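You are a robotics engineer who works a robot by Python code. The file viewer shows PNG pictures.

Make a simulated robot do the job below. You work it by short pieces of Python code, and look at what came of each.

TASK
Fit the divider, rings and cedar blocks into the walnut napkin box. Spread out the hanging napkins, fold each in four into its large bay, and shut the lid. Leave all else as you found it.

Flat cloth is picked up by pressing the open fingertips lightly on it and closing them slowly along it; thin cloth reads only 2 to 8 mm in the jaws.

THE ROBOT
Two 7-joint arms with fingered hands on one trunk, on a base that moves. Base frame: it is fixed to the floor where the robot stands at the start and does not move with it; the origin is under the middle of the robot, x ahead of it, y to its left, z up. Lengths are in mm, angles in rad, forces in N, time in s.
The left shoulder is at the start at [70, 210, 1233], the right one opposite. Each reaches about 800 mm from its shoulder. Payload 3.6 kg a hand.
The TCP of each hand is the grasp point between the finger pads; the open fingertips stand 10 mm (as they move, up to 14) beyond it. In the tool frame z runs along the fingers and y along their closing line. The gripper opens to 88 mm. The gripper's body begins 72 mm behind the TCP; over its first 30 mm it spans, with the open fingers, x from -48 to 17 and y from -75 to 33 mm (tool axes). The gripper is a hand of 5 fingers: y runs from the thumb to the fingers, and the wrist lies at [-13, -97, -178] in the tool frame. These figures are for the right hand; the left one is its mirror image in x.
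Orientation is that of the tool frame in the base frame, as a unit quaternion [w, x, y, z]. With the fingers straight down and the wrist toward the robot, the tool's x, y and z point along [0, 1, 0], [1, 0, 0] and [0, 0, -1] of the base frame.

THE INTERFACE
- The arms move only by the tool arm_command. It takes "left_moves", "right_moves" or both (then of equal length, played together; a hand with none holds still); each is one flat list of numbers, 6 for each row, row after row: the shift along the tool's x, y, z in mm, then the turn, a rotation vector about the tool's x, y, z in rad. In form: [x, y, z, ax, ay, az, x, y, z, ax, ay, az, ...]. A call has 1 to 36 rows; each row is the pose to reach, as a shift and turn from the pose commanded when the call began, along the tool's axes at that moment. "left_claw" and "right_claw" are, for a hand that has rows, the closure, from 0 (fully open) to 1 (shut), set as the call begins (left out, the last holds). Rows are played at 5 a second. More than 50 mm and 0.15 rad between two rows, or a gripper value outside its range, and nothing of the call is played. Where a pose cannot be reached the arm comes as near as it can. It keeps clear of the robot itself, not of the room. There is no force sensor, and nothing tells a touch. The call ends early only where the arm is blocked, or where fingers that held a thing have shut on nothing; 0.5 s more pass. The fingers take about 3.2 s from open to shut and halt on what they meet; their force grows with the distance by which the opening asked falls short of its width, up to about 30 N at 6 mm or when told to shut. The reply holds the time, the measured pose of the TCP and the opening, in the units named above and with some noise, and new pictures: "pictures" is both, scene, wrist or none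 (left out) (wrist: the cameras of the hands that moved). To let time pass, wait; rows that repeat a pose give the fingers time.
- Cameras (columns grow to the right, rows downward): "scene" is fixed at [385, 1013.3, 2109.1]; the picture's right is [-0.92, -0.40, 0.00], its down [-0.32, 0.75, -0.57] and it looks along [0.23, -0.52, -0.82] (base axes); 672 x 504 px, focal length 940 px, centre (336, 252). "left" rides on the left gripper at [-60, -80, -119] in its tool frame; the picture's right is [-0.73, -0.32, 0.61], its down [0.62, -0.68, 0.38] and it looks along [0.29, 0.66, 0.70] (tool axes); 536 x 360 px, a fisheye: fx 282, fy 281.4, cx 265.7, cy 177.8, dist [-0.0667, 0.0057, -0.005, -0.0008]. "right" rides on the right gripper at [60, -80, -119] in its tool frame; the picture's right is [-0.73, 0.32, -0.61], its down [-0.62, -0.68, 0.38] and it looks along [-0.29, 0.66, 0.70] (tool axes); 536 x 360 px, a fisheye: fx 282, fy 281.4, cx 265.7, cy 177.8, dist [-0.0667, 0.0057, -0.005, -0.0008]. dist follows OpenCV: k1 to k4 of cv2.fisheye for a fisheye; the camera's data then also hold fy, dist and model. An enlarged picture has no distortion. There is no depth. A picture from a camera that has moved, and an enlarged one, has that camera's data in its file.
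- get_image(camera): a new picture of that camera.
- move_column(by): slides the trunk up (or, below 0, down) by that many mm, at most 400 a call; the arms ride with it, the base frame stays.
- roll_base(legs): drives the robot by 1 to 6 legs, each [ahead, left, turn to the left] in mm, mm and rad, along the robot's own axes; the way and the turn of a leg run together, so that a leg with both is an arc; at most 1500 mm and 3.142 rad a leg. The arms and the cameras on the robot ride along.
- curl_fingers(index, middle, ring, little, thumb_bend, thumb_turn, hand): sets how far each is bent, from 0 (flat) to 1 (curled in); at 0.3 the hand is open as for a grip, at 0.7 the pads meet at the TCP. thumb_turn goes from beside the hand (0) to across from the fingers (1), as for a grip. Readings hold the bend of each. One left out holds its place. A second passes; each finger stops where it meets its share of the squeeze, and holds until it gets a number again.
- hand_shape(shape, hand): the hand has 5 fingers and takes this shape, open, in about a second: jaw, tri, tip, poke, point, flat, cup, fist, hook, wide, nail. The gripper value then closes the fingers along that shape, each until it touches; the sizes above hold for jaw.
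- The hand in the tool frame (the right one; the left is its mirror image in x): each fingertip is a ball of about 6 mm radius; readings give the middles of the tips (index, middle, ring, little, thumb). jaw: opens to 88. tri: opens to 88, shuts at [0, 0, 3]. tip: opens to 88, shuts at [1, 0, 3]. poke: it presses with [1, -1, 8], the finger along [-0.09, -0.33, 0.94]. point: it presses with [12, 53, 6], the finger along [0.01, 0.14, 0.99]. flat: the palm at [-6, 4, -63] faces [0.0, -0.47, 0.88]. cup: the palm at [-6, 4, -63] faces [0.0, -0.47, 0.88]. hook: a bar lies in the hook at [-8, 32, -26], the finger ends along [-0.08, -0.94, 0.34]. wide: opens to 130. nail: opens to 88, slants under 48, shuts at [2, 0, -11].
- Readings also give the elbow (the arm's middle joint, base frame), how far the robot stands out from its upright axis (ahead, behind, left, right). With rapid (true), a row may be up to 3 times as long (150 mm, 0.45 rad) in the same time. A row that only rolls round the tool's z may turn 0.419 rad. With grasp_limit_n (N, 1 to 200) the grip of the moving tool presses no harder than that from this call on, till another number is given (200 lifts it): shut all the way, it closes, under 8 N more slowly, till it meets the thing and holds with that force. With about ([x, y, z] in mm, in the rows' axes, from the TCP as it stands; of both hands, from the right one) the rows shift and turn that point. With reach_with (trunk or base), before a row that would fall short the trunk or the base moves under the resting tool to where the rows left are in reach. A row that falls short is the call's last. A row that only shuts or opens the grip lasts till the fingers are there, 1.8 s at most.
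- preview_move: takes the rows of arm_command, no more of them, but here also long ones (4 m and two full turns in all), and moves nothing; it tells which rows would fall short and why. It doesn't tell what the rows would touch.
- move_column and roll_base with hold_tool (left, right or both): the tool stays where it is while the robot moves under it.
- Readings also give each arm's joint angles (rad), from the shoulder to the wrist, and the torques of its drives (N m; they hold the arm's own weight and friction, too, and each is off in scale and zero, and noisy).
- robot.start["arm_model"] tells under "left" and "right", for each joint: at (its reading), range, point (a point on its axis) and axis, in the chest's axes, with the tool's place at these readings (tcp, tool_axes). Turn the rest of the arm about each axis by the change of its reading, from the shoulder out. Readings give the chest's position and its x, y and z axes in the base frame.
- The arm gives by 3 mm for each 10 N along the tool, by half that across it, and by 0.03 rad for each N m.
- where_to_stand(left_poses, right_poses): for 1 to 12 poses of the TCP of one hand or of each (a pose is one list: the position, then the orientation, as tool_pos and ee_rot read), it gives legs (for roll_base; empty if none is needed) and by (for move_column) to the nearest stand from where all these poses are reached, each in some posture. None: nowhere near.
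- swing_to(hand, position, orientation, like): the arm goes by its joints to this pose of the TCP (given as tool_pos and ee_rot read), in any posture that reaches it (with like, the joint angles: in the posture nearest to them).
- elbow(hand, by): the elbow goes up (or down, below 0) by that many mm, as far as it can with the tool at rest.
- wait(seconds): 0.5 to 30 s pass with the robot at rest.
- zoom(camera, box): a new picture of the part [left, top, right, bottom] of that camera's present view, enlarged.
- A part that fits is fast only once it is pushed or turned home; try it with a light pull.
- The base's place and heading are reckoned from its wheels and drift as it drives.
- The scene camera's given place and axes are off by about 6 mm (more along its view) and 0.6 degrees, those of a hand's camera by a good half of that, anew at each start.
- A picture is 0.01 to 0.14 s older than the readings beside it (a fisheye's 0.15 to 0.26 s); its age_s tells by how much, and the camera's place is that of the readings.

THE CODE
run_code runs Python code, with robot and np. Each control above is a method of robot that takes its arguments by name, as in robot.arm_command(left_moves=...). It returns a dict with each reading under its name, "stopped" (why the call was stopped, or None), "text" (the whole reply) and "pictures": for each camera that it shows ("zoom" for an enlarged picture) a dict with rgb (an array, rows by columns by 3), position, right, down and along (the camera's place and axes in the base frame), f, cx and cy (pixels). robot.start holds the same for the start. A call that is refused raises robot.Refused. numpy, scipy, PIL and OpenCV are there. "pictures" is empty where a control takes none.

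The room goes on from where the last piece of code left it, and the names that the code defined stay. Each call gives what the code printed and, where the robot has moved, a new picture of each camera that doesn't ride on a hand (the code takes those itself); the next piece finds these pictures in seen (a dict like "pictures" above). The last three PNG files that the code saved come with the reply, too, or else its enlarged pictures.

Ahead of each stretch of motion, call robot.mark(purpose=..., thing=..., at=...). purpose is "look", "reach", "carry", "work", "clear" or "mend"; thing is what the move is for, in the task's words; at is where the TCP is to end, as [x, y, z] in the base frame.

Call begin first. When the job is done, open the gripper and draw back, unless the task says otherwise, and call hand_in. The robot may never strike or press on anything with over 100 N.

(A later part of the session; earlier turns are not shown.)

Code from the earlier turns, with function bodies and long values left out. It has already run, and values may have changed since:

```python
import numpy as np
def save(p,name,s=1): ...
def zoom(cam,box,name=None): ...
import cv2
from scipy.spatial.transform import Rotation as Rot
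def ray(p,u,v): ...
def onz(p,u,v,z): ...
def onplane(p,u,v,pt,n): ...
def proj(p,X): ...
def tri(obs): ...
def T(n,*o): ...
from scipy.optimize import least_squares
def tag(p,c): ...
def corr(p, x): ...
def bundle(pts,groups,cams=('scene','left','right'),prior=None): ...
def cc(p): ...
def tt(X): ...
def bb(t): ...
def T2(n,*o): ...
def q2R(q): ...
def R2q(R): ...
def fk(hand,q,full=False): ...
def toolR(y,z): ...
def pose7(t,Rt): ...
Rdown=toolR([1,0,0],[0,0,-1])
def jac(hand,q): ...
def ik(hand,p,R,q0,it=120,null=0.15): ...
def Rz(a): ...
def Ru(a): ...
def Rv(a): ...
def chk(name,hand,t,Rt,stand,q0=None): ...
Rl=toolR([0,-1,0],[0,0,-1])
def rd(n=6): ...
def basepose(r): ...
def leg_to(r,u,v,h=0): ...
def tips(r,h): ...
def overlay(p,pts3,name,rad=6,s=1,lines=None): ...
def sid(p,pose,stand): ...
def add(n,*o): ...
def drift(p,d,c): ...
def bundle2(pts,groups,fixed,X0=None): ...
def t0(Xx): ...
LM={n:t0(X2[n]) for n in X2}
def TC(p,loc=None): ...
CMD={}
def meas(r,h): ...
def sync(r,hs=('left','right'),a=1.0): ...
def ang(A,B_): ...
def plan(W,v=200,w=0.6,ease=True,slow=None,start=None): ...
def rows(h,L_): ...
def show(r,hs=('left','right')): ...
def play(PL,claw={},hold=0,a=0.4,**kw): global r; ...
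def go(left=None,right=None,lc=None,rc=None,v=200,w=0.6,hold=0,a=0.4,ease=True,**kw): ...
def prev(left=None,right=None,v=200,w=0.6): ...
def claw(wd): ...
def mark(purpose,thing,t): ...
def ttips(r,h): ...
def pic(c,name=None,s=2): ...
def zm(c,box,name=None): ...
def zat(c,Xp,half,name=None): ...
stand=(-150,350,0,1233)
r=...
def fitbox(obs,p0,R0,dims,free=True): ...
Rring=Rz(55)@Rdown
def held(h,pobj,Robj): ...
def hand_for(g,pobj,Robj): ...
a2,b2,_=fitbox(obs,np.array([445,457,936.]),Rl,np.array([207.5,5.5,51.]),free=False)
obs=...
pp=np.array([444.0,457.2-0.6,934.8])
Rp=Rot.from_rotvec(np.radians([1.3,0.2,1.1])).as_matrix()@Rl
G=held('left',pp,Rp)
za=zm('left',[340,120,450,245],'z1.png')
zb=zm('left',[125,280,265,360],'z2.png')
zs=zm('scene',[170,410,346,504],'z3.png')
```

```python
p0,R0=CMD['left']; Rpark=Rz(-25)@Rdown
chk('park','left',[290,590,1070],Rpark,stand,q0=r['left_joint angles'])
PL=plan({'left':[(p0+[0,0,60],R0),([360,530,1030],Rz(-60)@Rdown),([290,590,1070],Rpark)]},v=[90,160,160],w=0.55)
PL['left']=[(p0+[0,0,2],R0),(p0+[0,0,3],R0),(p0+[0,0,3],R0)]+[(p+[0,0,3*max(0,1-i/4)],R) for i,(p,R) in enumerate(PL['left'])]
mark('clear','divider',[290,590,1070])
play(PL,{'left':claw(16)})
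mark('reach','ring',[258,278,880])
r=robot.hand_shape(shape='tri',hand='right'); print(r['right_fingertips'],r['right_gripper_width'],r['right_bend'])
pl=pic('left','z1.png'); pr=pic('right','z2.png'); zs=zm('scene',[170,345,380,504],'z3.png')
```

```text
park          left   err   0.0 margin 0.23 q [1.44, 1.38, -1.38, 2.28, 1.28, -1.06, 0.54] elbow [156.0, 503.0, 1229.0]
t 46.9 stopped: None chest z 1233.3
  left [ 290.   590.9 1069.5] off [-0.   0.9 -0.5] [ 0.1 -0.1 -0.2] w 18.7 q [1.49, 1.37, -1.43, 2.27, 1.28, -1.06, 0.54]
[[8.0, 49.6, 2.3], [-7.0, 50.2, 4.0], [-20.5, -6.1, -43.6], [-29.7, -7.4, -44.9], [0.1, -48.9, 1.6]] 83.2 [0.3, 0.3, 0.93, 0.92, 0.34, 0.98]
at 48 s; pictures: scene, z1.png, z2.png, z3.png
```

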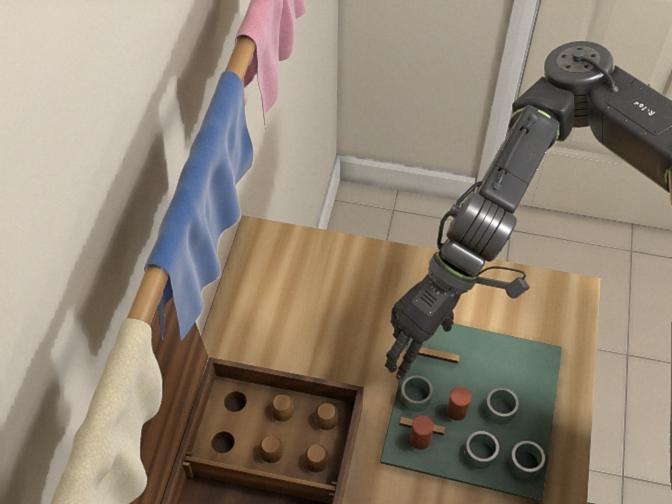

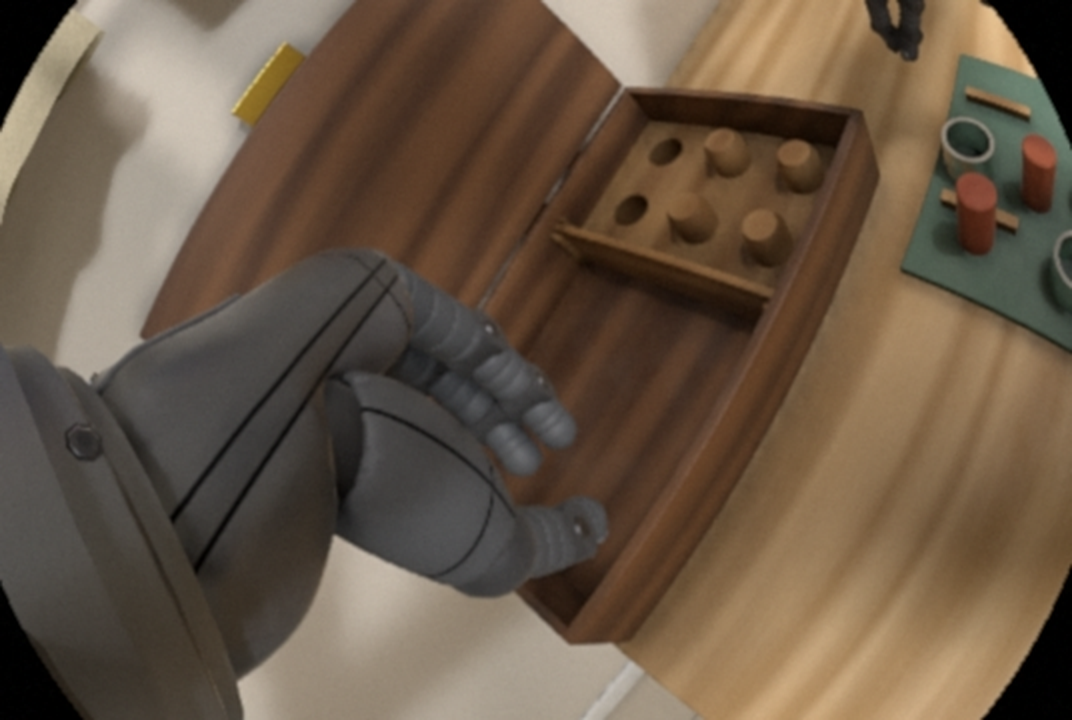

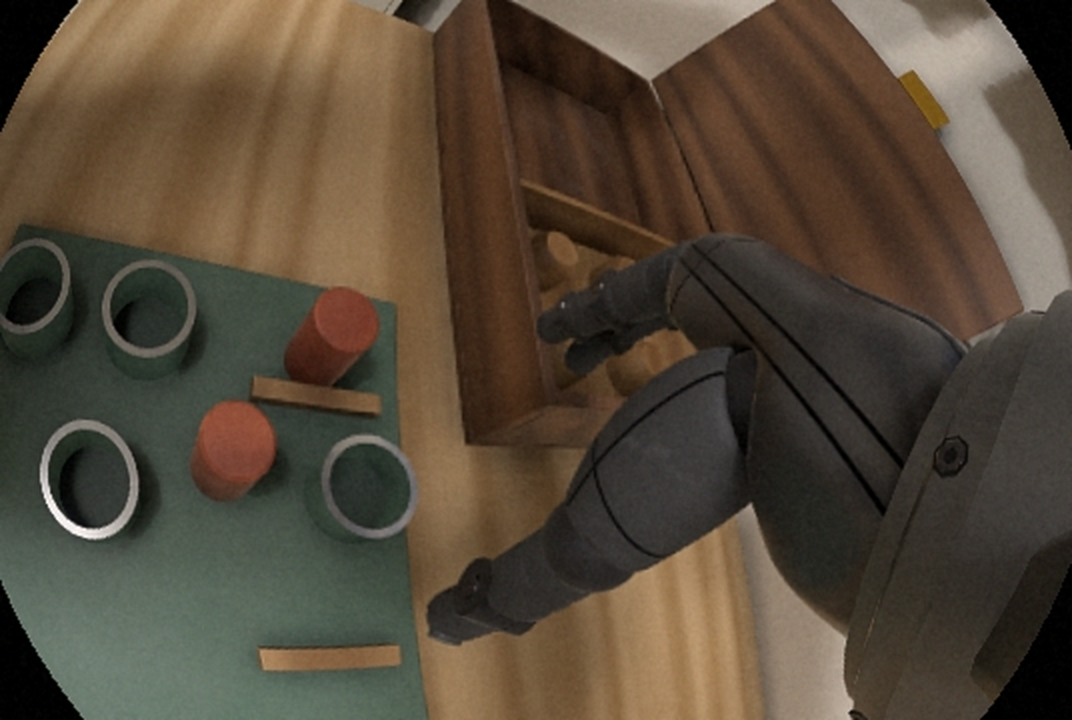

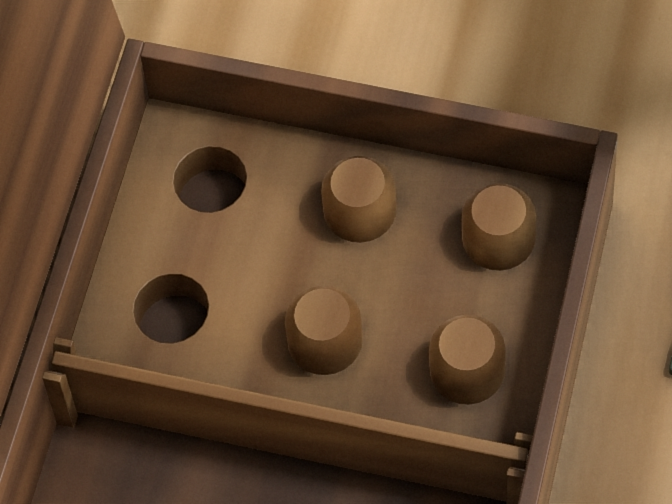

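```python
PEG={1:onz(zs,357,181,906.3),2:onz(zs,499,210,906.3),3:onz(zs,323,314,906.3),4:onz(zs,467,343,906.3)}
HOLE={1:onz(zs,210,179,879.3),2:onz(zs,171,308,879.3)}
print(PEG,HOLE)
def fitcircle(cam,c0,rad,z=None,band=2.5,n=90,name=None,ridge=False,tolr=True):
    "edge fit of a level circle; returns centre, radius"
    img=np.asarray(cam['rgb']).astype(np.float32); img=cv2.GaussianBlur(img,(0,0),1.0)
    c=np.array(c0,float); rr=rad
    for it,bd in enumerate([band*1.6,band,band*0.6]):
        th=np.linspace(0,2*np.pi,n,endpoint=False); ds=np.linspace(-bd,bd,41)
        Pm=np.stack([c[0]+np.outer(np.cos(th),rr+ds),c[1]+np.outer(np.sin(th),rr+ds),np.full((n,41),c[2])],-1)
        uv=proj(cam,Pm.reshape(-1,3)).reshape(n,41,2).astype(np.float32)-0.5
        prof=cv2.remap(img,uv[...,0],uv[...,1],cv2.INTER_LINEAR,borderMode=cv2.BORDER_REPLICATE)
        g=np.linalg.norm(np.gradient(prof,axis=1),axis=2); k=g[:,2:-2].argmax(1)+2; wt=g[np.arange(n),k]
        Q=Pm[np.arange(n),k]; wt=np.minimum(wt/np.median(wt),1)
        s=least_squares(lambda x:np.r_[wt*(np.hypot(Q[:,0]-x[0],Q[:,1]-x[1])-x[2]),(x[2]-rad)*(0.5 if tolr else 10)],[c[0],c[1],rr],loss='cauchy',f_scale=0.4)
        c[:2]=s.x[:2]; rr=s.x[2]
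    return c,rr,float(np.mean(np.abs(s.fun[:-1])<0.5))
def circ(c,rad): return [[c[0]+rad*np.cos(a),c[1]+rad*np.sin(a),c[2]] for a in np.linspace(0,2*np.pi,40)]
for k in PEG: print('peg',k,fitcircle(zs,PEG[k],12,band=1.5))
for k in HOLE: print('hole',k,fitcircle(zs,HOLE[k],16.3,band=1.5))
zs2=zm('scene',[380,360,570,504])
for k in ['ring1','ring2','ring3','ring4']: print(k,LM[k],fitcircle(zs2,LM[k],23.3,band=1.5),fitcircle(pr,LM[k],23.3,band=1.8))
for k in ['ced1','ced2']: print(k,LM[k],fitcircle(zs2,LM[k],14.5,band=1.5),fitcircle(pr,LM[k],14.5,band=1.8))
c1=np.array([257.8,277.8,879])
go(right=[(c1+[0,0,30],Rring),(c1,Rring)],rc=claw(62),v=[110,60])
print(r['right_fingertips'])
zl=zat('left',c1+[0,0,20],45,'z1.png'); zr=zat('right',c1,75); overlay(zr,ttips(r,'right'),'z2.png',lines=[circ(LM['ring1'],23.3)])
```

```text
{1: array([441. , 348.8, 906.3]), 2: array([376.5, 349.4, 906.3]), 3: array([440.3, 413.2, 906.3]), 4: array([376.7, 413.2, 906.3])} {1: array([510.6, 349.1, 879.3]), 2: array([510.8, 413.2, 879.3])}
peg 1 (array([440.5, 349.4, 906.3]), np.float64(11.992402239181589), 1.0)
peg 2 (array([376.5, 349.5, 906.3]), np.float64(11.971628131093981), 1.0)
peg 3 (array([440.7, 413.5, 906.3]), np.float64(11.969191934247549), 1.0)
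peg 4 (array([376.6, 413.6, 906.3]), np.float64(11.981899518424202), 1.0)
hole 1 (array([510.4, 349.3, 879.3]), np.float64(16.405656675930413), 1.0)
hole 2 (array([510.6, 413.3, 879.3]), np.float64(16.397785845140056), 1.0)
ring1 [257.8 277.8 884.1] (array([257.7, 277.6, 884.1]), np.float64(22.52389118650664), 1.0) (array([256.6, 277. , 884.1]), np.float64(20.492556150363793), 0.7888888888888889)
ring2 [134.3 271.9 884.1] (array([134.3, 271.7, 884.1]), np.float64(22.569588664174848), 1.0) (array([133.9, 271.9, 884.1]), np.float64(20.68738352023931), 0.6)
ring3 [154.7 346.2 884.1] (array([154.6, 345.4, 884.1]), np.float64(22.56104846117307), 1.0) (array([154.2, 345.9, 884.1]), np.float64(20.65442267168418), 0.6444444444444445)
ring4 [ 90.7 347.2 884.1] (array([ 90.9, 346.8, 884.1]), np.float64(22.56733629881267), 1.0) (array([ 88.5, 348.6, 884.1]), np.float64(22.653816042216473), 0.9)
ced1 [196.  287.4 907.2] (array([195.7, 287.4, 907.2]), np.float64(14.93095970826546), 1.0) (array([193.4, 288.3, 907.2]), np.float64(14.906887439459805), 0.8555555555555555)
ced2 [241.1 342.7 907.3] (array([241. , 342.8, 907.3]), np.float64(15.010706815693219), 0.9555555555555556) (array([238.9, 344.1, 907.3]), np.float64(14.965051911083648), 0.7666666666666667)
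t 50.0 stopped: None chest z 1233.1
  right [257.7 277.9 879.8] off [-0.1  0.1  0.8] [-0.2 -0.1 -0.1] w 63.1 q [1.04, 0.85, -1.56, 2.09, 0.79, -0.81, 0.45]
[[6.3, 35.1, 3.6], [-8.2, 36.9, 4.7], [-20.6, -6.7, -47.1], [-30.7, -6.9, -51.5], [-0.6, -37.4, 2.6]]
at 50 s; pictures: scene, z1.png, z2.png
```

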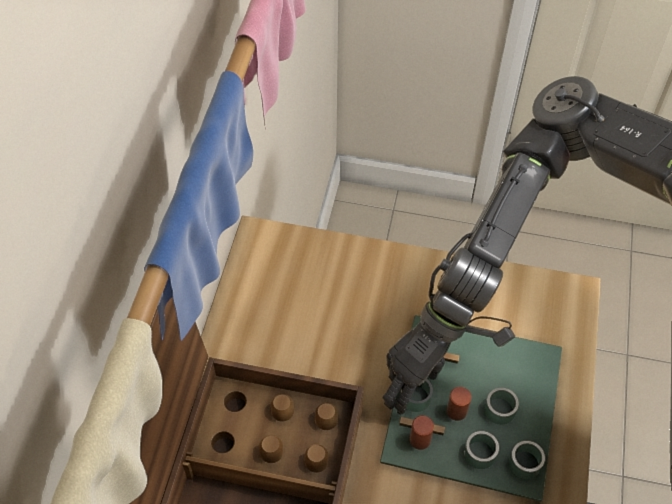

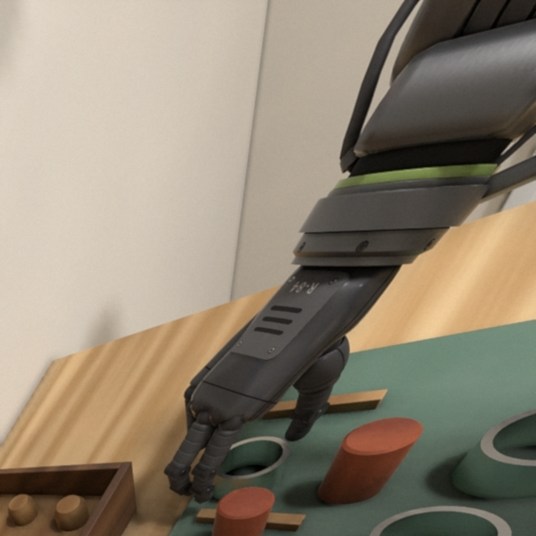

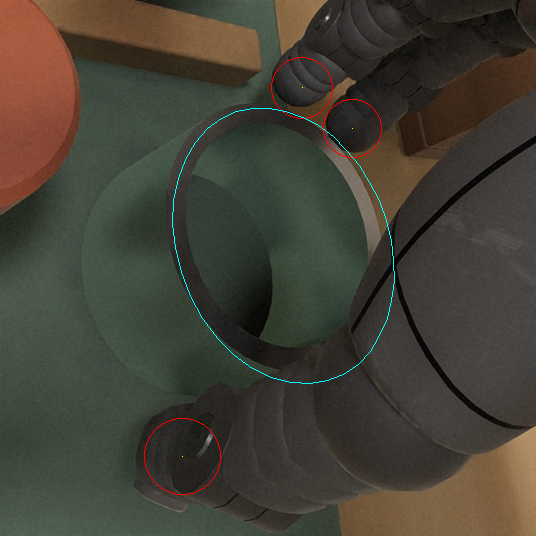

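```python
PEG={1:np.array([440.5,349.4,906.3]),2:np.array([376.5,349.5,906.3]),3:np.array([440.7,413.5,906.3]),4:np.array([376.6,413.6,906.3])}
HOLE={1:np.array([510.4,349.3,879.3]),2:np.array([510.6,413.3,879.3])}
go(right=[(None,None)],rc=1.0,grasp_limit_n=10,a=0)
print(r['right_fingertips'])
Rplace=Rz(45)@Rdown
if r['right_gripper_width']>30:
    t=PEG[3]*[1,1,0]
    mark('carry','ring',t+[0,0,904])
    go(right=[(c1+[0,0,35],Rring),([310,315,958],Rring),(t+[-25,-18,962],Rplace),(t+[0,0,938],Rplace)],v=[110,170,170,80])
    print(r['right_fingertips'])
    zl=zat('left',t+[0,0,925],40,'z1.png'); zr=zat('right',t+[0,0,925],75,'z2.png'); zs=zat('scene',t+[0,0,925],35,'z3.png')
```

```text
t 52.1 stopped: None chest z 1233.1
  right [257.7 277.9 879.6] off [-0.1  0.1  0.3] [-0.1 -0.  -0.1] w 35.6 q [1.04, 0.85, -1.56, 2.09, 0.79, -0.81, 0.45]
[[7.7, 23.2, 3.2], [-7.7, 21.3, 2.6], [-20.6, -5.8, -51.3], [-29.7, -6.2, -55.7], [-0.3, -28.5, 3.5]]
t 55.2 stopped: None chest z 1233.2
  right [440.5 414.5 938.1] off [-0.2  1.   0.1] [-0.3  0.2  0.2] w 35.2 q [1.26, 0.2, -1.46, 1.24, 1.09, -0.89, 0.3]
[[7.7, 23.2, 3.2], [-7.7, 21.3, 2.6], [-21.7, -5.6, -55.3], [-31.5, -5.2, -58.9], [-0.3, -28.5, 3.5]]
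at 55 s; pictures: scene, z1.png, z2.png, z3.png
```

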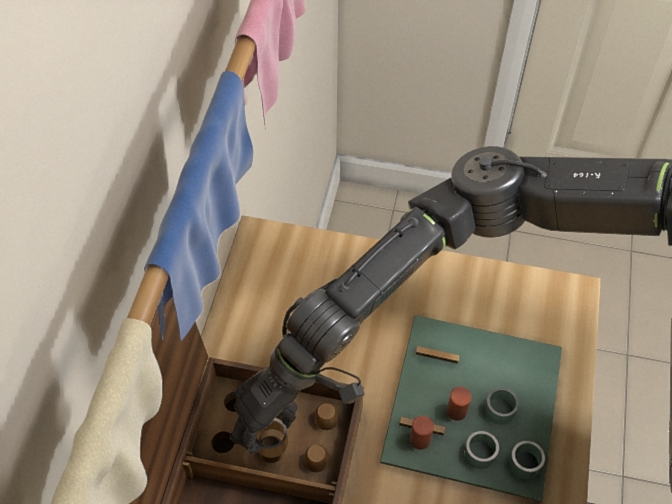

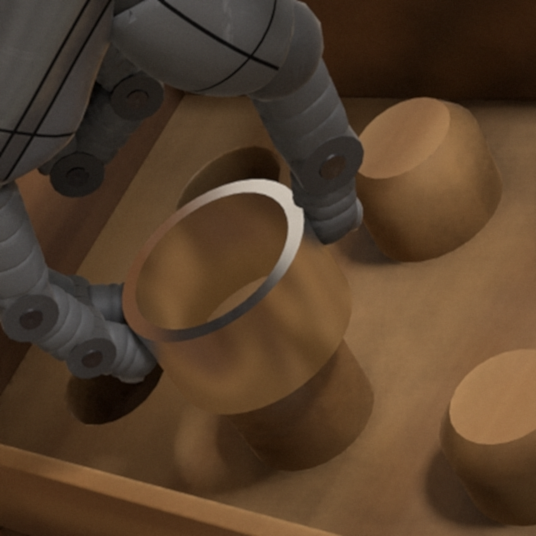

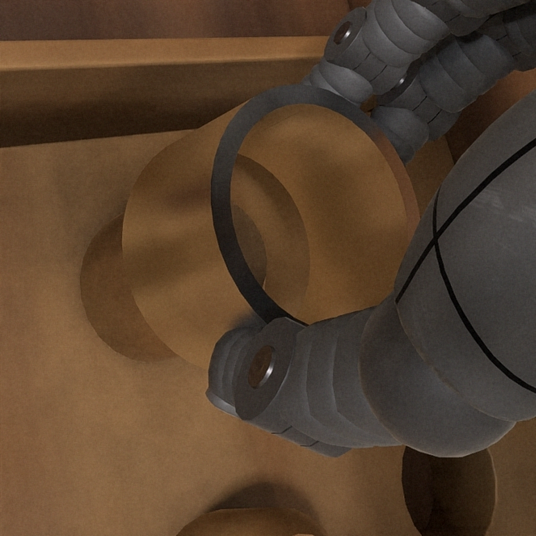

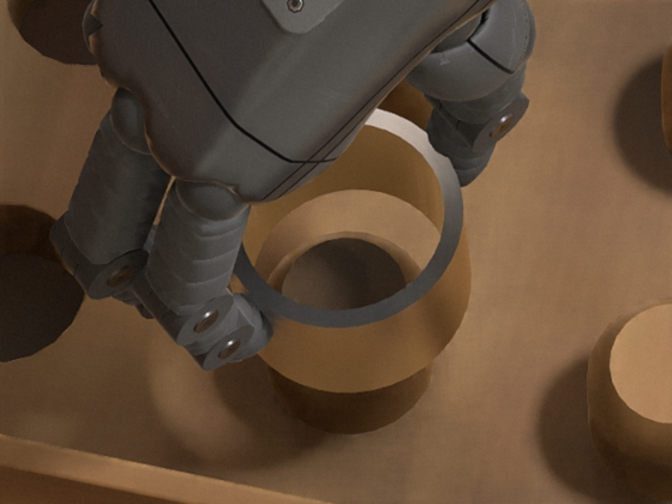

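```python
print(tri([(zs,347.5,217.5),(zl,213,260)]))
def ringpos(cam,c0,rad=22.55):
    c,rr,q=fitcircle(cam,c0,rad,band=1.4,tolr=False); return c,q
c0=onz(zs,347.5,217.5,942.5); print(c0,ringpos(zs,c0),ringpos(zr,c0),ringpos(zl,c0))
print('peg in left cam',fitcircle(zl,PEG[1],12,band=2.0))
overlay(zr,[],'z1.png',lines=[circ(c0,22.55),circ(c0-[0,0,29],22.55),circ(PEG[3],12),circ(PEG[3]-[0,0,27],17)])
overlay(zs,[],'z2.png',lines=[circ(c0,22.55),circ(c0-[0,0,29],22.55),circ(PEG[3],12),circ(PEG[3]-[0,0,27],17)])
```

```text
(array([438.3, 414.5, 943.3]), [1.0, 1.0])
[438.2 413.1 942.5] (array([439.4, 412.8, 942.5]), 0.9666666666666667) (array([438.6, 415.2, 942.5]), 0.9555555555555556) (array([438.8, 413.7, 942.5]), 0.8555555555555555)
peg in left cam (array([440.5, 352. , 906.3]), np.float64(12.068944848489751), 0.9222222222222223)
at 55 s; pictures: z1.png, z2.png
```

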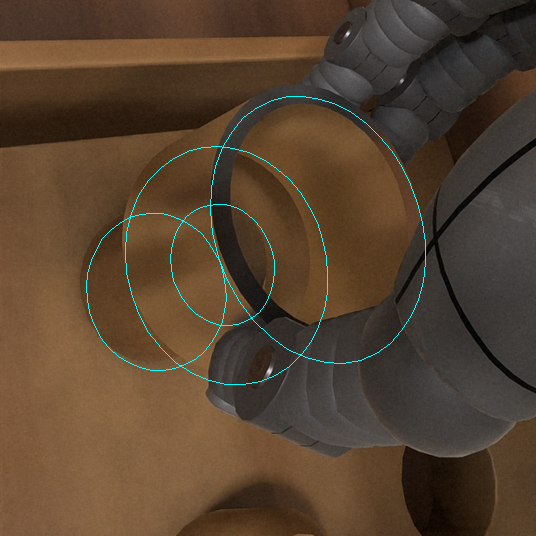

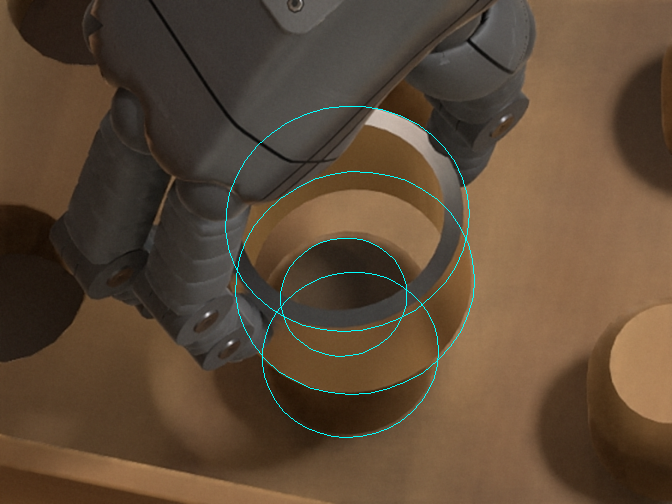

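```python
def seat_and_next(shift,zend,opening,nxt,thing,nthing):
    p0,R0=CMD['right']; p1=p0+[shift[0],shift[1],0]
    mark('carry',thing,[p1[0],p1[1],zend])
    go(right=[(p1-[0,0,5],R0),([p1[0],p1[1],zend],R0)],v=45,a=0)
    pm,_=meas(r,'right')
    if r['stopped'] or pm[2]-zend>3: print('NOT DOWN'); return False
    p1=CMD['right'][0]
    PL=plan({'right':[([p1[0],p1[1],945],R0)]+nxt},v=[90]+[190]*(len(nxt)-1)+[70],w=0.6)
    PL['right']=[CMD['right']]*3+PL['right']
    mark('reach',nthing,nxt[-1][0])
    play(PL,{'right':claw(opening)})
    return not r['stopped']
R70=Rz(70)@Rdown
c=np.array([154.2,345.6,879])
seat_and_next([1.2,0.6],904.3,52,[([300,375,965],Rz(57)@Rdown),(c+[8,0,55],R70),(c+[0,0,22],R70),(c,R70)],'ring','ring')
zr=zat('right',c,75); overlay(zr,ttips(r,'right'),'z2.png',lines=[circ([154.6,345.4,884.1],22.55)])
zs=zm('scene',[170,345,380,504],'z3.png')
```

```text
t 57.1 stopped: None chest z 1233.1
  right [442.  415.  904.3] off [ 0.1  0.5 -0. ] [-0.1  0.   0.1] w 35.4 q [1.22, 0.18, -1.49, 1.17, 1.08, -0.82, 0.28]
t 62.0 stopped: None chest z 1233.3
  right [154.2 346.  878.2] off [ 0.   0.4 -0.8] [-0.1 -0.2  0.1] w 52.8 q [1.0, 0.71, -1.68, 2.28, 0.63, -0.92, 0.5]
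at 62 s; pictures: scene, z2.png, z3.png
```

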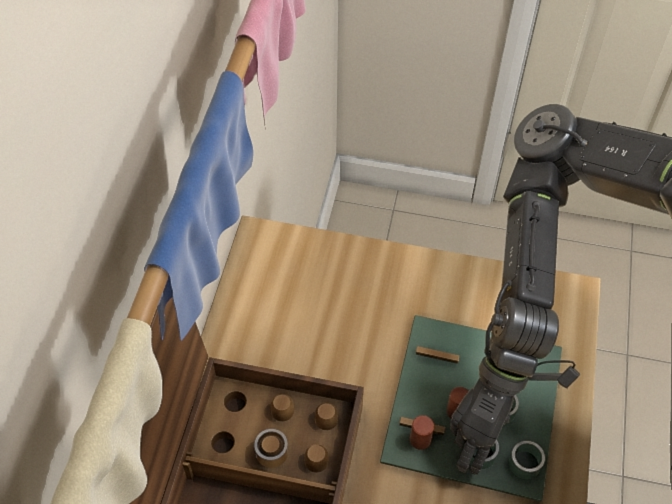

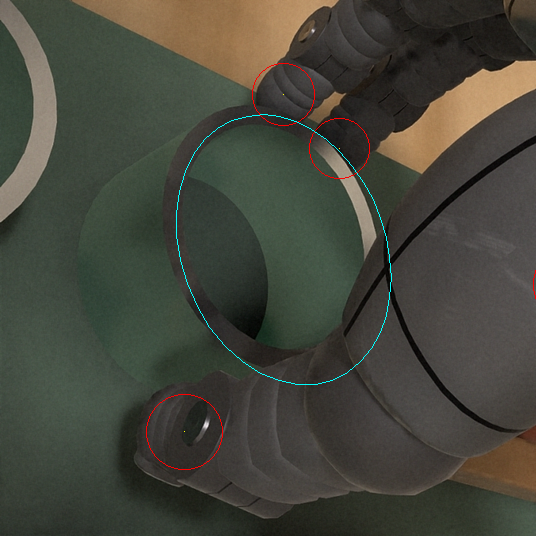

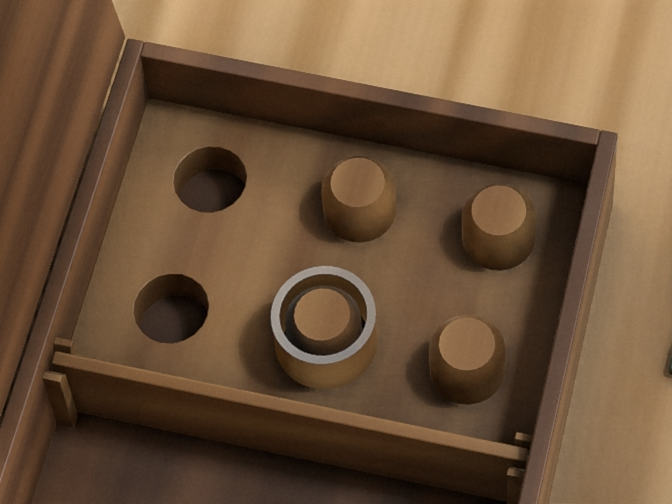

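```python
def grip_and_carry(peg,yaw,mid):
    go(right=[(None,None)],rc=1.0,grasp_limit_n=10,a=0)
    print(r['right_fingertips'])
    if not 30<r['right_gripper_width']<45: print('BAD GRIP'); return None
    c,R0=CMD['right']; Rp_=Rz(yaw)@Rdown; t=PEG[peg]*[1,1,0]+Rp_[:,1]*2.0+[-0.2,-0.4,0]
    mark('carry','ring',t+[0,0,904])
    Rh=Rot.from_rotvec(0.5*Rot.from_matrix(Rp_@R0.T).as_rotvec()).as_matrix()@R0
    go(right=[(c+[2,0,36],R0),(mid,Rh),(t+[-24,-4,962],Rp_),(t+[0,0,938],Rp_)],v=[110,180,180,80])
    zs=zat('scene',t+[0,0,925],35); zr=zat('right',t+[0,0,925],75)
    c0=np.array([*PEG[peg][:2],942.5]); cs,q=ringpos(zs,c0); cs,q=ringpos(zs,cs); cr,qr_=ringpos(zr,cs+[-0.8,2.4,0])
    print('scene',cs,q,'right',cr,qr_,'err',cs-PEG[peg])
    overlay(zs,[],'z1.png',lines=[circ(cs,22.55),circ(PEG[peg]-[0,0,27],17)]); overlay(zr,[],'z2.png',lines=[circ(cr,22.55),circ(cr-[0,0,29],22.55),circ(PEG[peg]-[0,0,27],17)])
    return (PEG[peg]-cs)[:2]
sh=grip_and_carry(1,35,[260,346,965])
```

```text
t 63.7 stopped: None chest z 1233.3
  right [154.3 345.9 878.1] off [ 0.1  0.2 -0.6] [-0.  -0.1  0.1] w 37.6 q [1.0, 0.71, -1.68, 2.28, 0.63, -0.91, 0.5]
[[7.1, 24.3, 2.9], [-7.9, 24.4, 3.4], [-20.6, -5.7, -50.9], [-29.5, -6.6, -57.6], [-0.1, -28.0, 3.7]]
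t 67.0 stopped: None chest z 1233.3
  right [441.8 349.6 937.7] off [-0.2 -0.6 -0.3] [0.3 0.1 0.1] w 37.4 q [1.23, 0.38, -1.44, 1.41, 0.97, -0.93, 0.51]
scene [441.9 348.5 942.5] 0.9444444444444444 right [442.4 351.  942.5] 0.9222222222222223 err [ 1.4 -0.9 36.2]
at 67 s; pictures: scene, z1.png, z2.png
```

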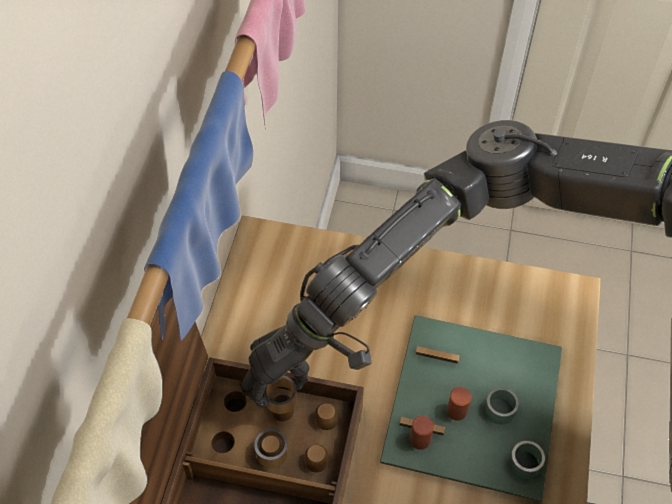

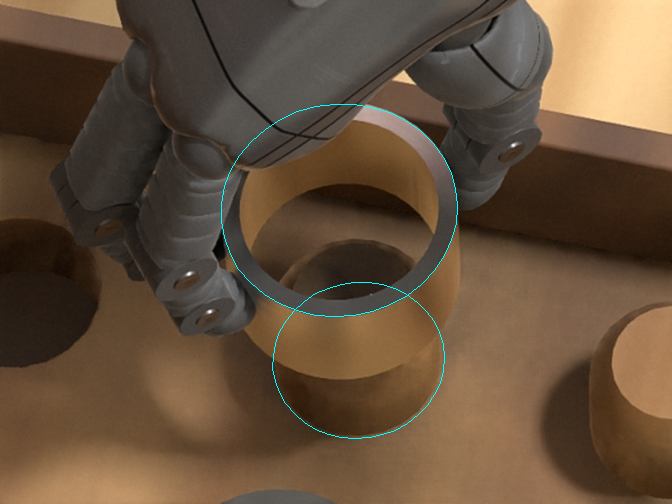

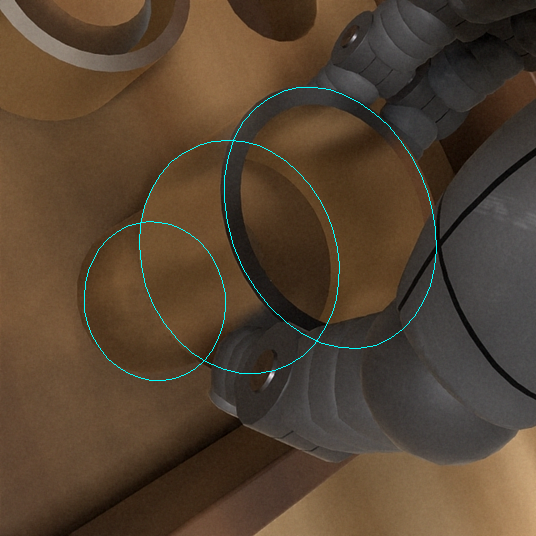

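```python
R80=Rz(80)@Rdown; c=np.array([133.2,271.7,879.3])
ok=seat_and_next([-1.2,0.2],903.5,52,[([290,305,965],Rz(58)@Rdown),(c+[10,0,52],R80),(c+[0,0,22],R80),(c,R80)],'ring','ring')
zq=zm('scene',[170,345,380,504],'z3.png')
if ok: sh=grip_and_carry(4,45,[240,335,968])
```

```text
t 68.8 stopped: None chest z 1233.3
  right [440.7 350.2 903.4] off [ 0.   0.1 -0.1] [0.2 0.  0.1] w 37.4 q [1.18, 0.36, -1.45, 1.36, 0.92, -0.87, 0.5]
t 74.1 stopped: None chest z 1233.1
  right [132.9 271.3 878.4] off [-0.3 -0.4 -0.9] [ 0.2 -0.  -0.2] w 51.5 q [0.97, 1.0, -1.66, 2.36, 0.87, -0.75, 0.06]
t 75.8 stopped: None chest z 1233.1
  right [133.2 271.4 878.8] off [ 0.1 -0.1 -0.1] [ 0.1 -0.  -0.1] w 37.8 q [0.97, 1.0, -1.66, 2.37, 0.87, -0.75, 0.06]
[[7.1, 24.5, 3.3], [-8.6, 24.0, 2.8], [-19.8, -5.4, -51.4], [-30.2, -7.2, -56.3], [0.7, -26.0, 1.6]]
t 79.1 stopped: None chest z 1233.0
  right [377.5 415.5 938.1] off [-0.3  0.9  0.1] [-0.2  0.1  0.2] w 37.0 q [1.2, 0.31, -1.44, 1.56, 0.9, -1.0, 0.53]
scene [379.3 414.2 942.5] 0.9888888888888889 right [379.  416.8 942.5] 0.9 err [ 2.7  0.6 36.2]
at 79 s; pictures: scene, z3.png, z1.png, z2.png
```

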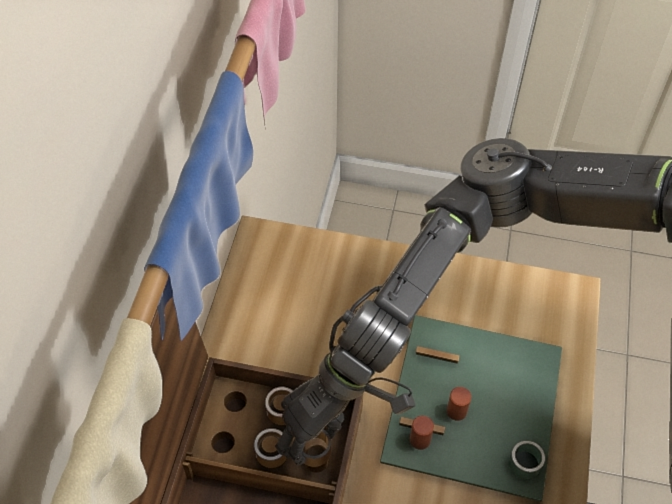

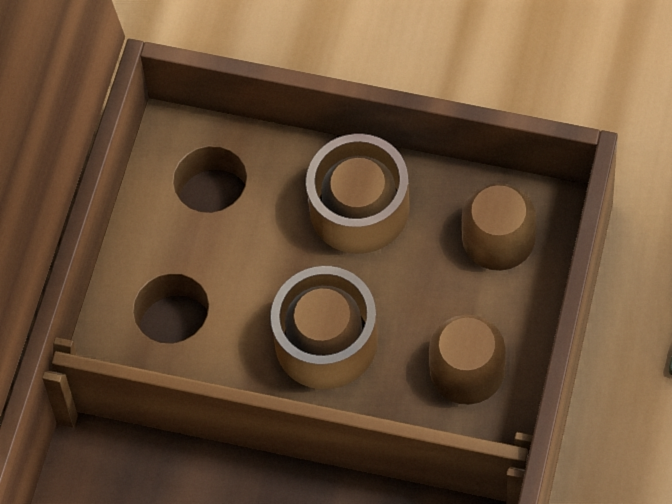

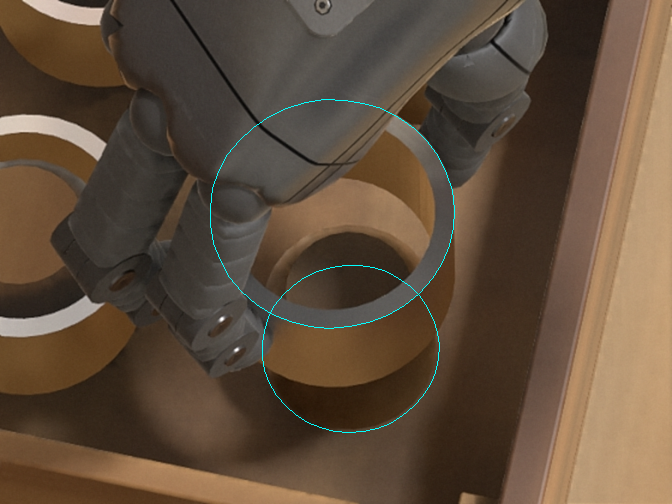

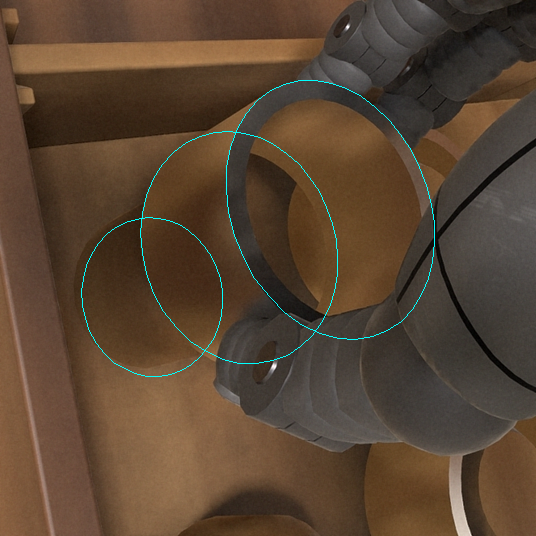

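```python
R90=Rz(92)@Rdown; c=np.array([89.5,346.8,879.3])
ok=seat_and_next([-2.6,-0.8],904.5,50,[([260,380,965],Rz(68)@Rdown),(c+[28,0,52],R90),(c+[2,0,20],R90),(c,R90)],'ring','ring')
zq=zm('scene',[170,345,380,504],'z3.png')
zr=zat('right',c,75); overlay(zr,ttips(r,'right'),'z2.png',lines=[circ([90.9,346.8,884.1],22.55)])
```

```text
t 80.8 stopped: None chest z 1233.0
  right [375.1 414.8 904.5] off [ 0.   0.6 -0. ] [-0.2 -0.   0.1] w 36.5 q [1.14, 0.3, -1.47, 1.52, 0.85, -0.95, 0.53]
t 85.8 stopped: None chest z 1233.0
  right [ 89.7 346.8 879. ] off [ 0.2 -0.  -0.3] [-0.  -0.1  0.1] w 51.3 q [0.96, 0.71, -1.71, 2.35, 0.81, -0.89, 0.1]
at 86 s; pictures: scene, z3.png, z2.png
```

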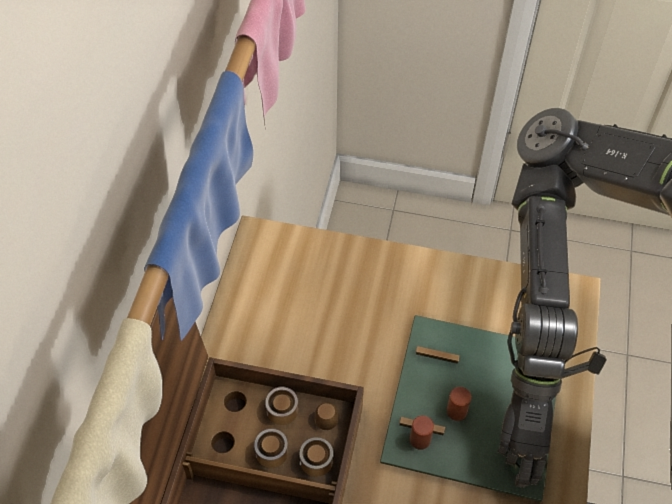

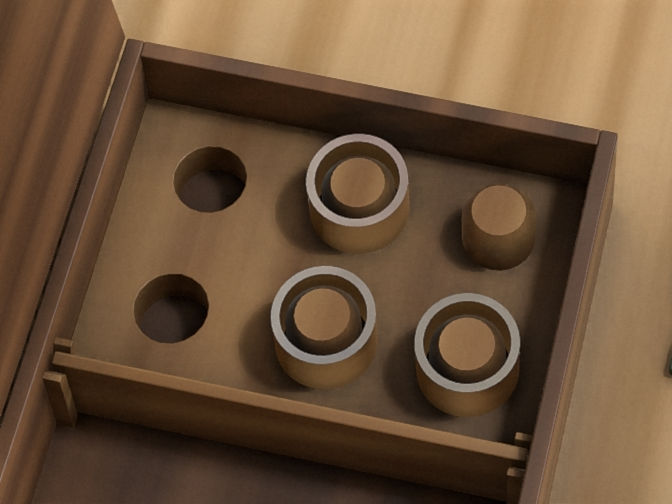

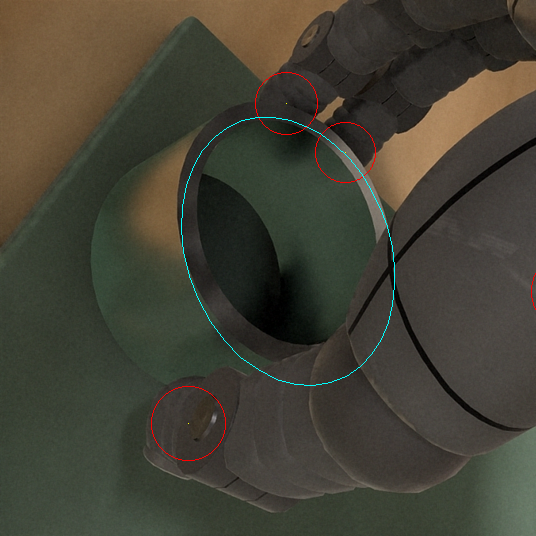

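```python
sh=grip_and_carry(2,42,[215,347,966])
```

```text
t 87.5 stopped: None chest z 1233.0
  right [ 89.6 347.5 878.9] off [ 0.1  0.7 -0.3] [-0.  -0.1  0. ] w 36.3 q [0.96, 0.71, -1.71, 2.35, 0.8, -0.89, 0.1]
[[6.9, 24.4, 3.4], [-8.1, 23.8, 2.3], [-20.9, -5.6, -51.7], [-30.2, -6.6, -57.3], [-0.5, -27.6, 3.6]]
t 90.9 stopped: None chest z 1233.4
  right [377.1 350.8 937.8] off [-0.7  0.3 -0.2] [ 0.2  0.1 -0.2] w 36.1 q [1.16, 0.49, -1.4, 1.7, 0.9, -1.0, 0.53]
scene [377.9 349.1 942.5] 0.9888888888888889 right [377.9 351.2 942.5] 0.9555555555555556 err [ 1.4 -0.4 36.2]
at 91 s; pictures: scene, z1.png, z2.png
```

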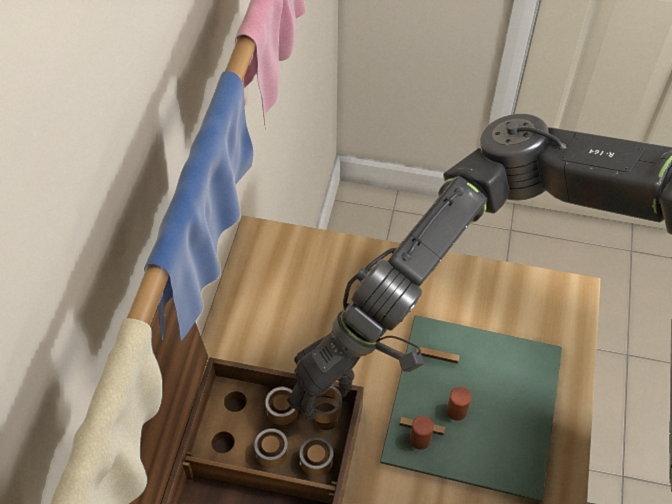

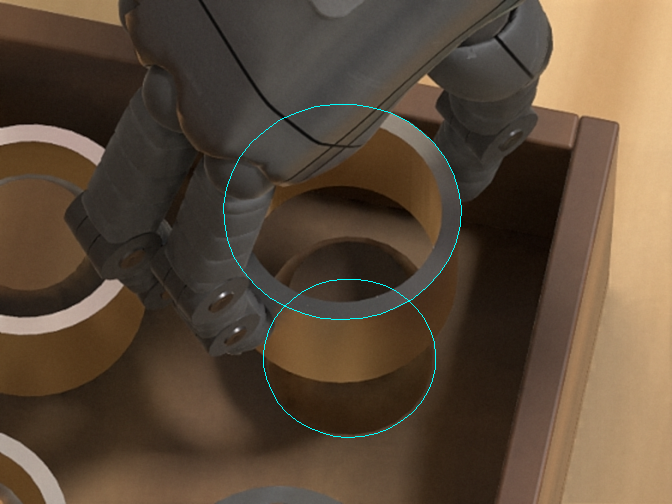

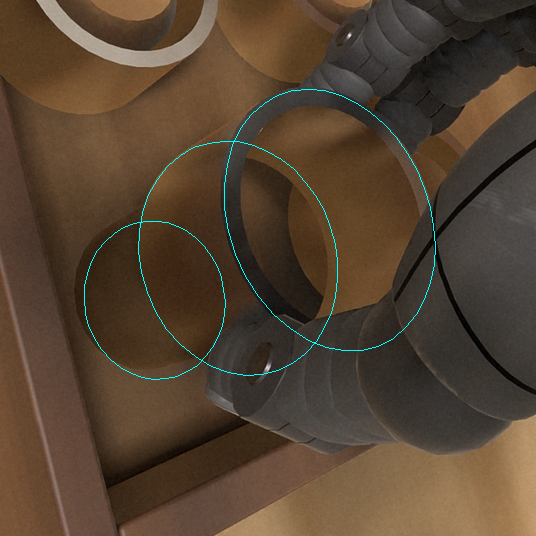

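```python
def Ry_(a): return Rot.from_rotvec([0,np.radians(a),0]).as_matrix()
Rced=Rz(48)@Rdown@Ry_(-10)
for t in [[510.6,413.3,905],[510.6,413.3,965],[510.4,349.3,905],[241,343,903],[196,287,903]]: chk('ced','right',t,Rced,stand,q0=r['right_joint angles'])
c=np.array([240.3,343.2,902.5])
ok=seat_and_next([-1.3,0.3],906,46,[([305,346,958],Rced),(c+[1,0,26],Rced),(c,Rced)],'ring','cedar block')
zq=zm('scene',[170,345,380,504],'z3.png')
zr=zat('right',c,75); overlay(zr,ttips(r,'right'),'z2.png',lines=[circ([241,342.8,907.3],15)])
print(r['right_fingertips'])
```

```text
ced           right  err   0.0 margin 0.38 q [1.21, -0.02, -1.38, 0.75, 1.05, -0.79, -0.07] elbow [357.0, -176.0, 1131.0]
ced           right  err   0.0 margin 0.44 q [1.34, 0.04, -1.44, 0.89, 1.13, -0.87, 0.02] elbow [368.0, -195.0, 1165.0]
ced           right  err   0.0 margin 0.59 q [1.2, 0.19, -1.39, 0.97, 1.07, -0.8, -0.07] elbow [356.0, -241.0, 1126.0]
ced           right  err   0.0 margin 0.26 q [1.25, 0.56, -1.82, 2.2, 0.46, -1.15, 1.01] elbow [326.0, -353.0, 1140.0]
ced           right  err   0.0 margin 0.10 q [1.07, 0.8, -1.73, 2.42, 0.34, -1.21, 0.9] elbow [271.0, -413.0, 1116.0]
t 92.7 stopped: None chest z 1233.4
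  right [376.2 350.9 905.9] off [-0.   0.1 -0.1] [ 0.1  0.1 -0.1] w 36.1 q [1.1, 0.48, -1.42, 1.65, 0.85, -0.95, 0.52]
t 96.6 stopped: None chest z 1232.2
  right [240.5 342.8 902.4] off [ 0.2 -0.4 -0.1] [ 0.  -0.1  0. ] w 46.2 q [1.02, 0.59, -1.57, 2.19, 0.44, -1.23, 0.79]
[[8.5, 28.4, 3.4], [-7.3, 29.4, 4.8], [-21.6, -6.1, -47.0], [-30.7, -6.2, -52.3], [0.1, -30.0, 3.2]]
at 97 s; pictures: scene, z3.png, z2.png
```

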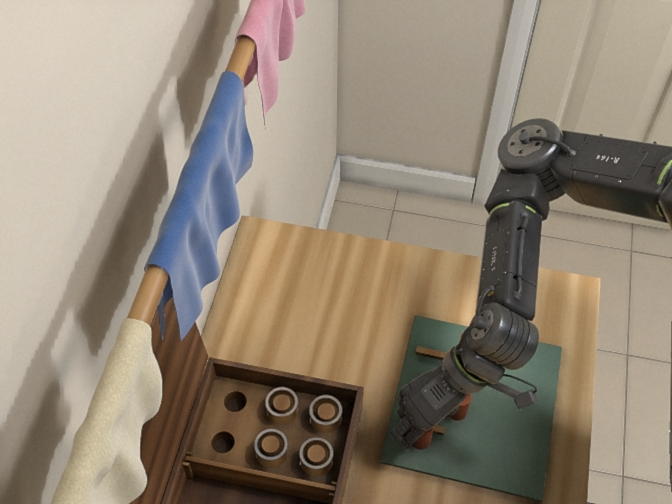

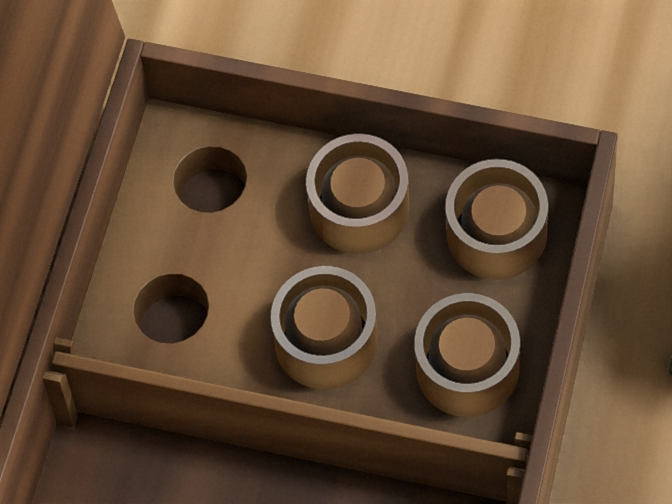

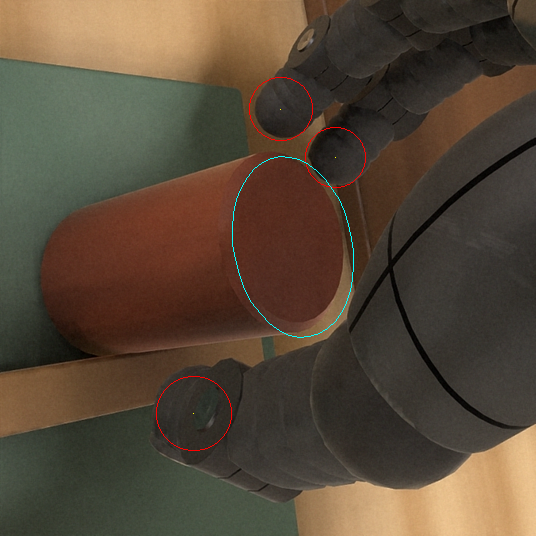

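```python
def cedar_carry(hole,mid):
    go(right=[(None,None)],rc=1.0,grasp_limit_n=10,a=0)
    print(r['right_fingertips'])
    if not 12<r['right_gripper_width']<32: print('BAD GRIP'); return None
    c,R0=CMD['right']; t=HOLE[hole]*[1,1,0]
    mark('carry','cedar block',t+[0,0,903])
    go(right=[(c+[0,0,40],R0),(mid,Rced),(t+[-30,-5,984],Rced),(t+[0,0,950],Rced),(t+[0,0,934],Rced)],v=[110,180,180,90,50])
    global zl,zr,zs
    zl=zat('left',t+[0,0,910],35,'z1.png'); zr=zat('right',t+[0,0,915],70,'z2.png'); zs=zat('scene',t+[0,0,910],32,'z3.png')
cedar_carry(2,[300,360,982])
```

```text
t 98.4 stopped: None chest z 1232.2
  right [240.6 342.8 902.3] off [ 0.2 -0.2 -0.2] [ 0.  -0.1  0. ] w 22.7 q [1.02, 0.59, -1.57, 2.19, 0.44, -1.23, 0.79]
[[7.7, 17.0, 2.3], [-7.4, 15.2, 3.2], [-21.4, -6.1, -50.4], [-30.3, -7.1, -55.8], [0.6, -19.7, 2.3]]
t 102.8 stopped: None chest z 1232.6
  right [510.5 413.6 934.3] off [-0.1  0.3  0.3] [ 0.1 -0.2 -0.1] w 22.0 q [1.3, 0.0, -1.45, 0.8, 1.13, -0.81, -0.03]
at 103 s; pictures: scene, z1.png, z2.png, z3.png
```

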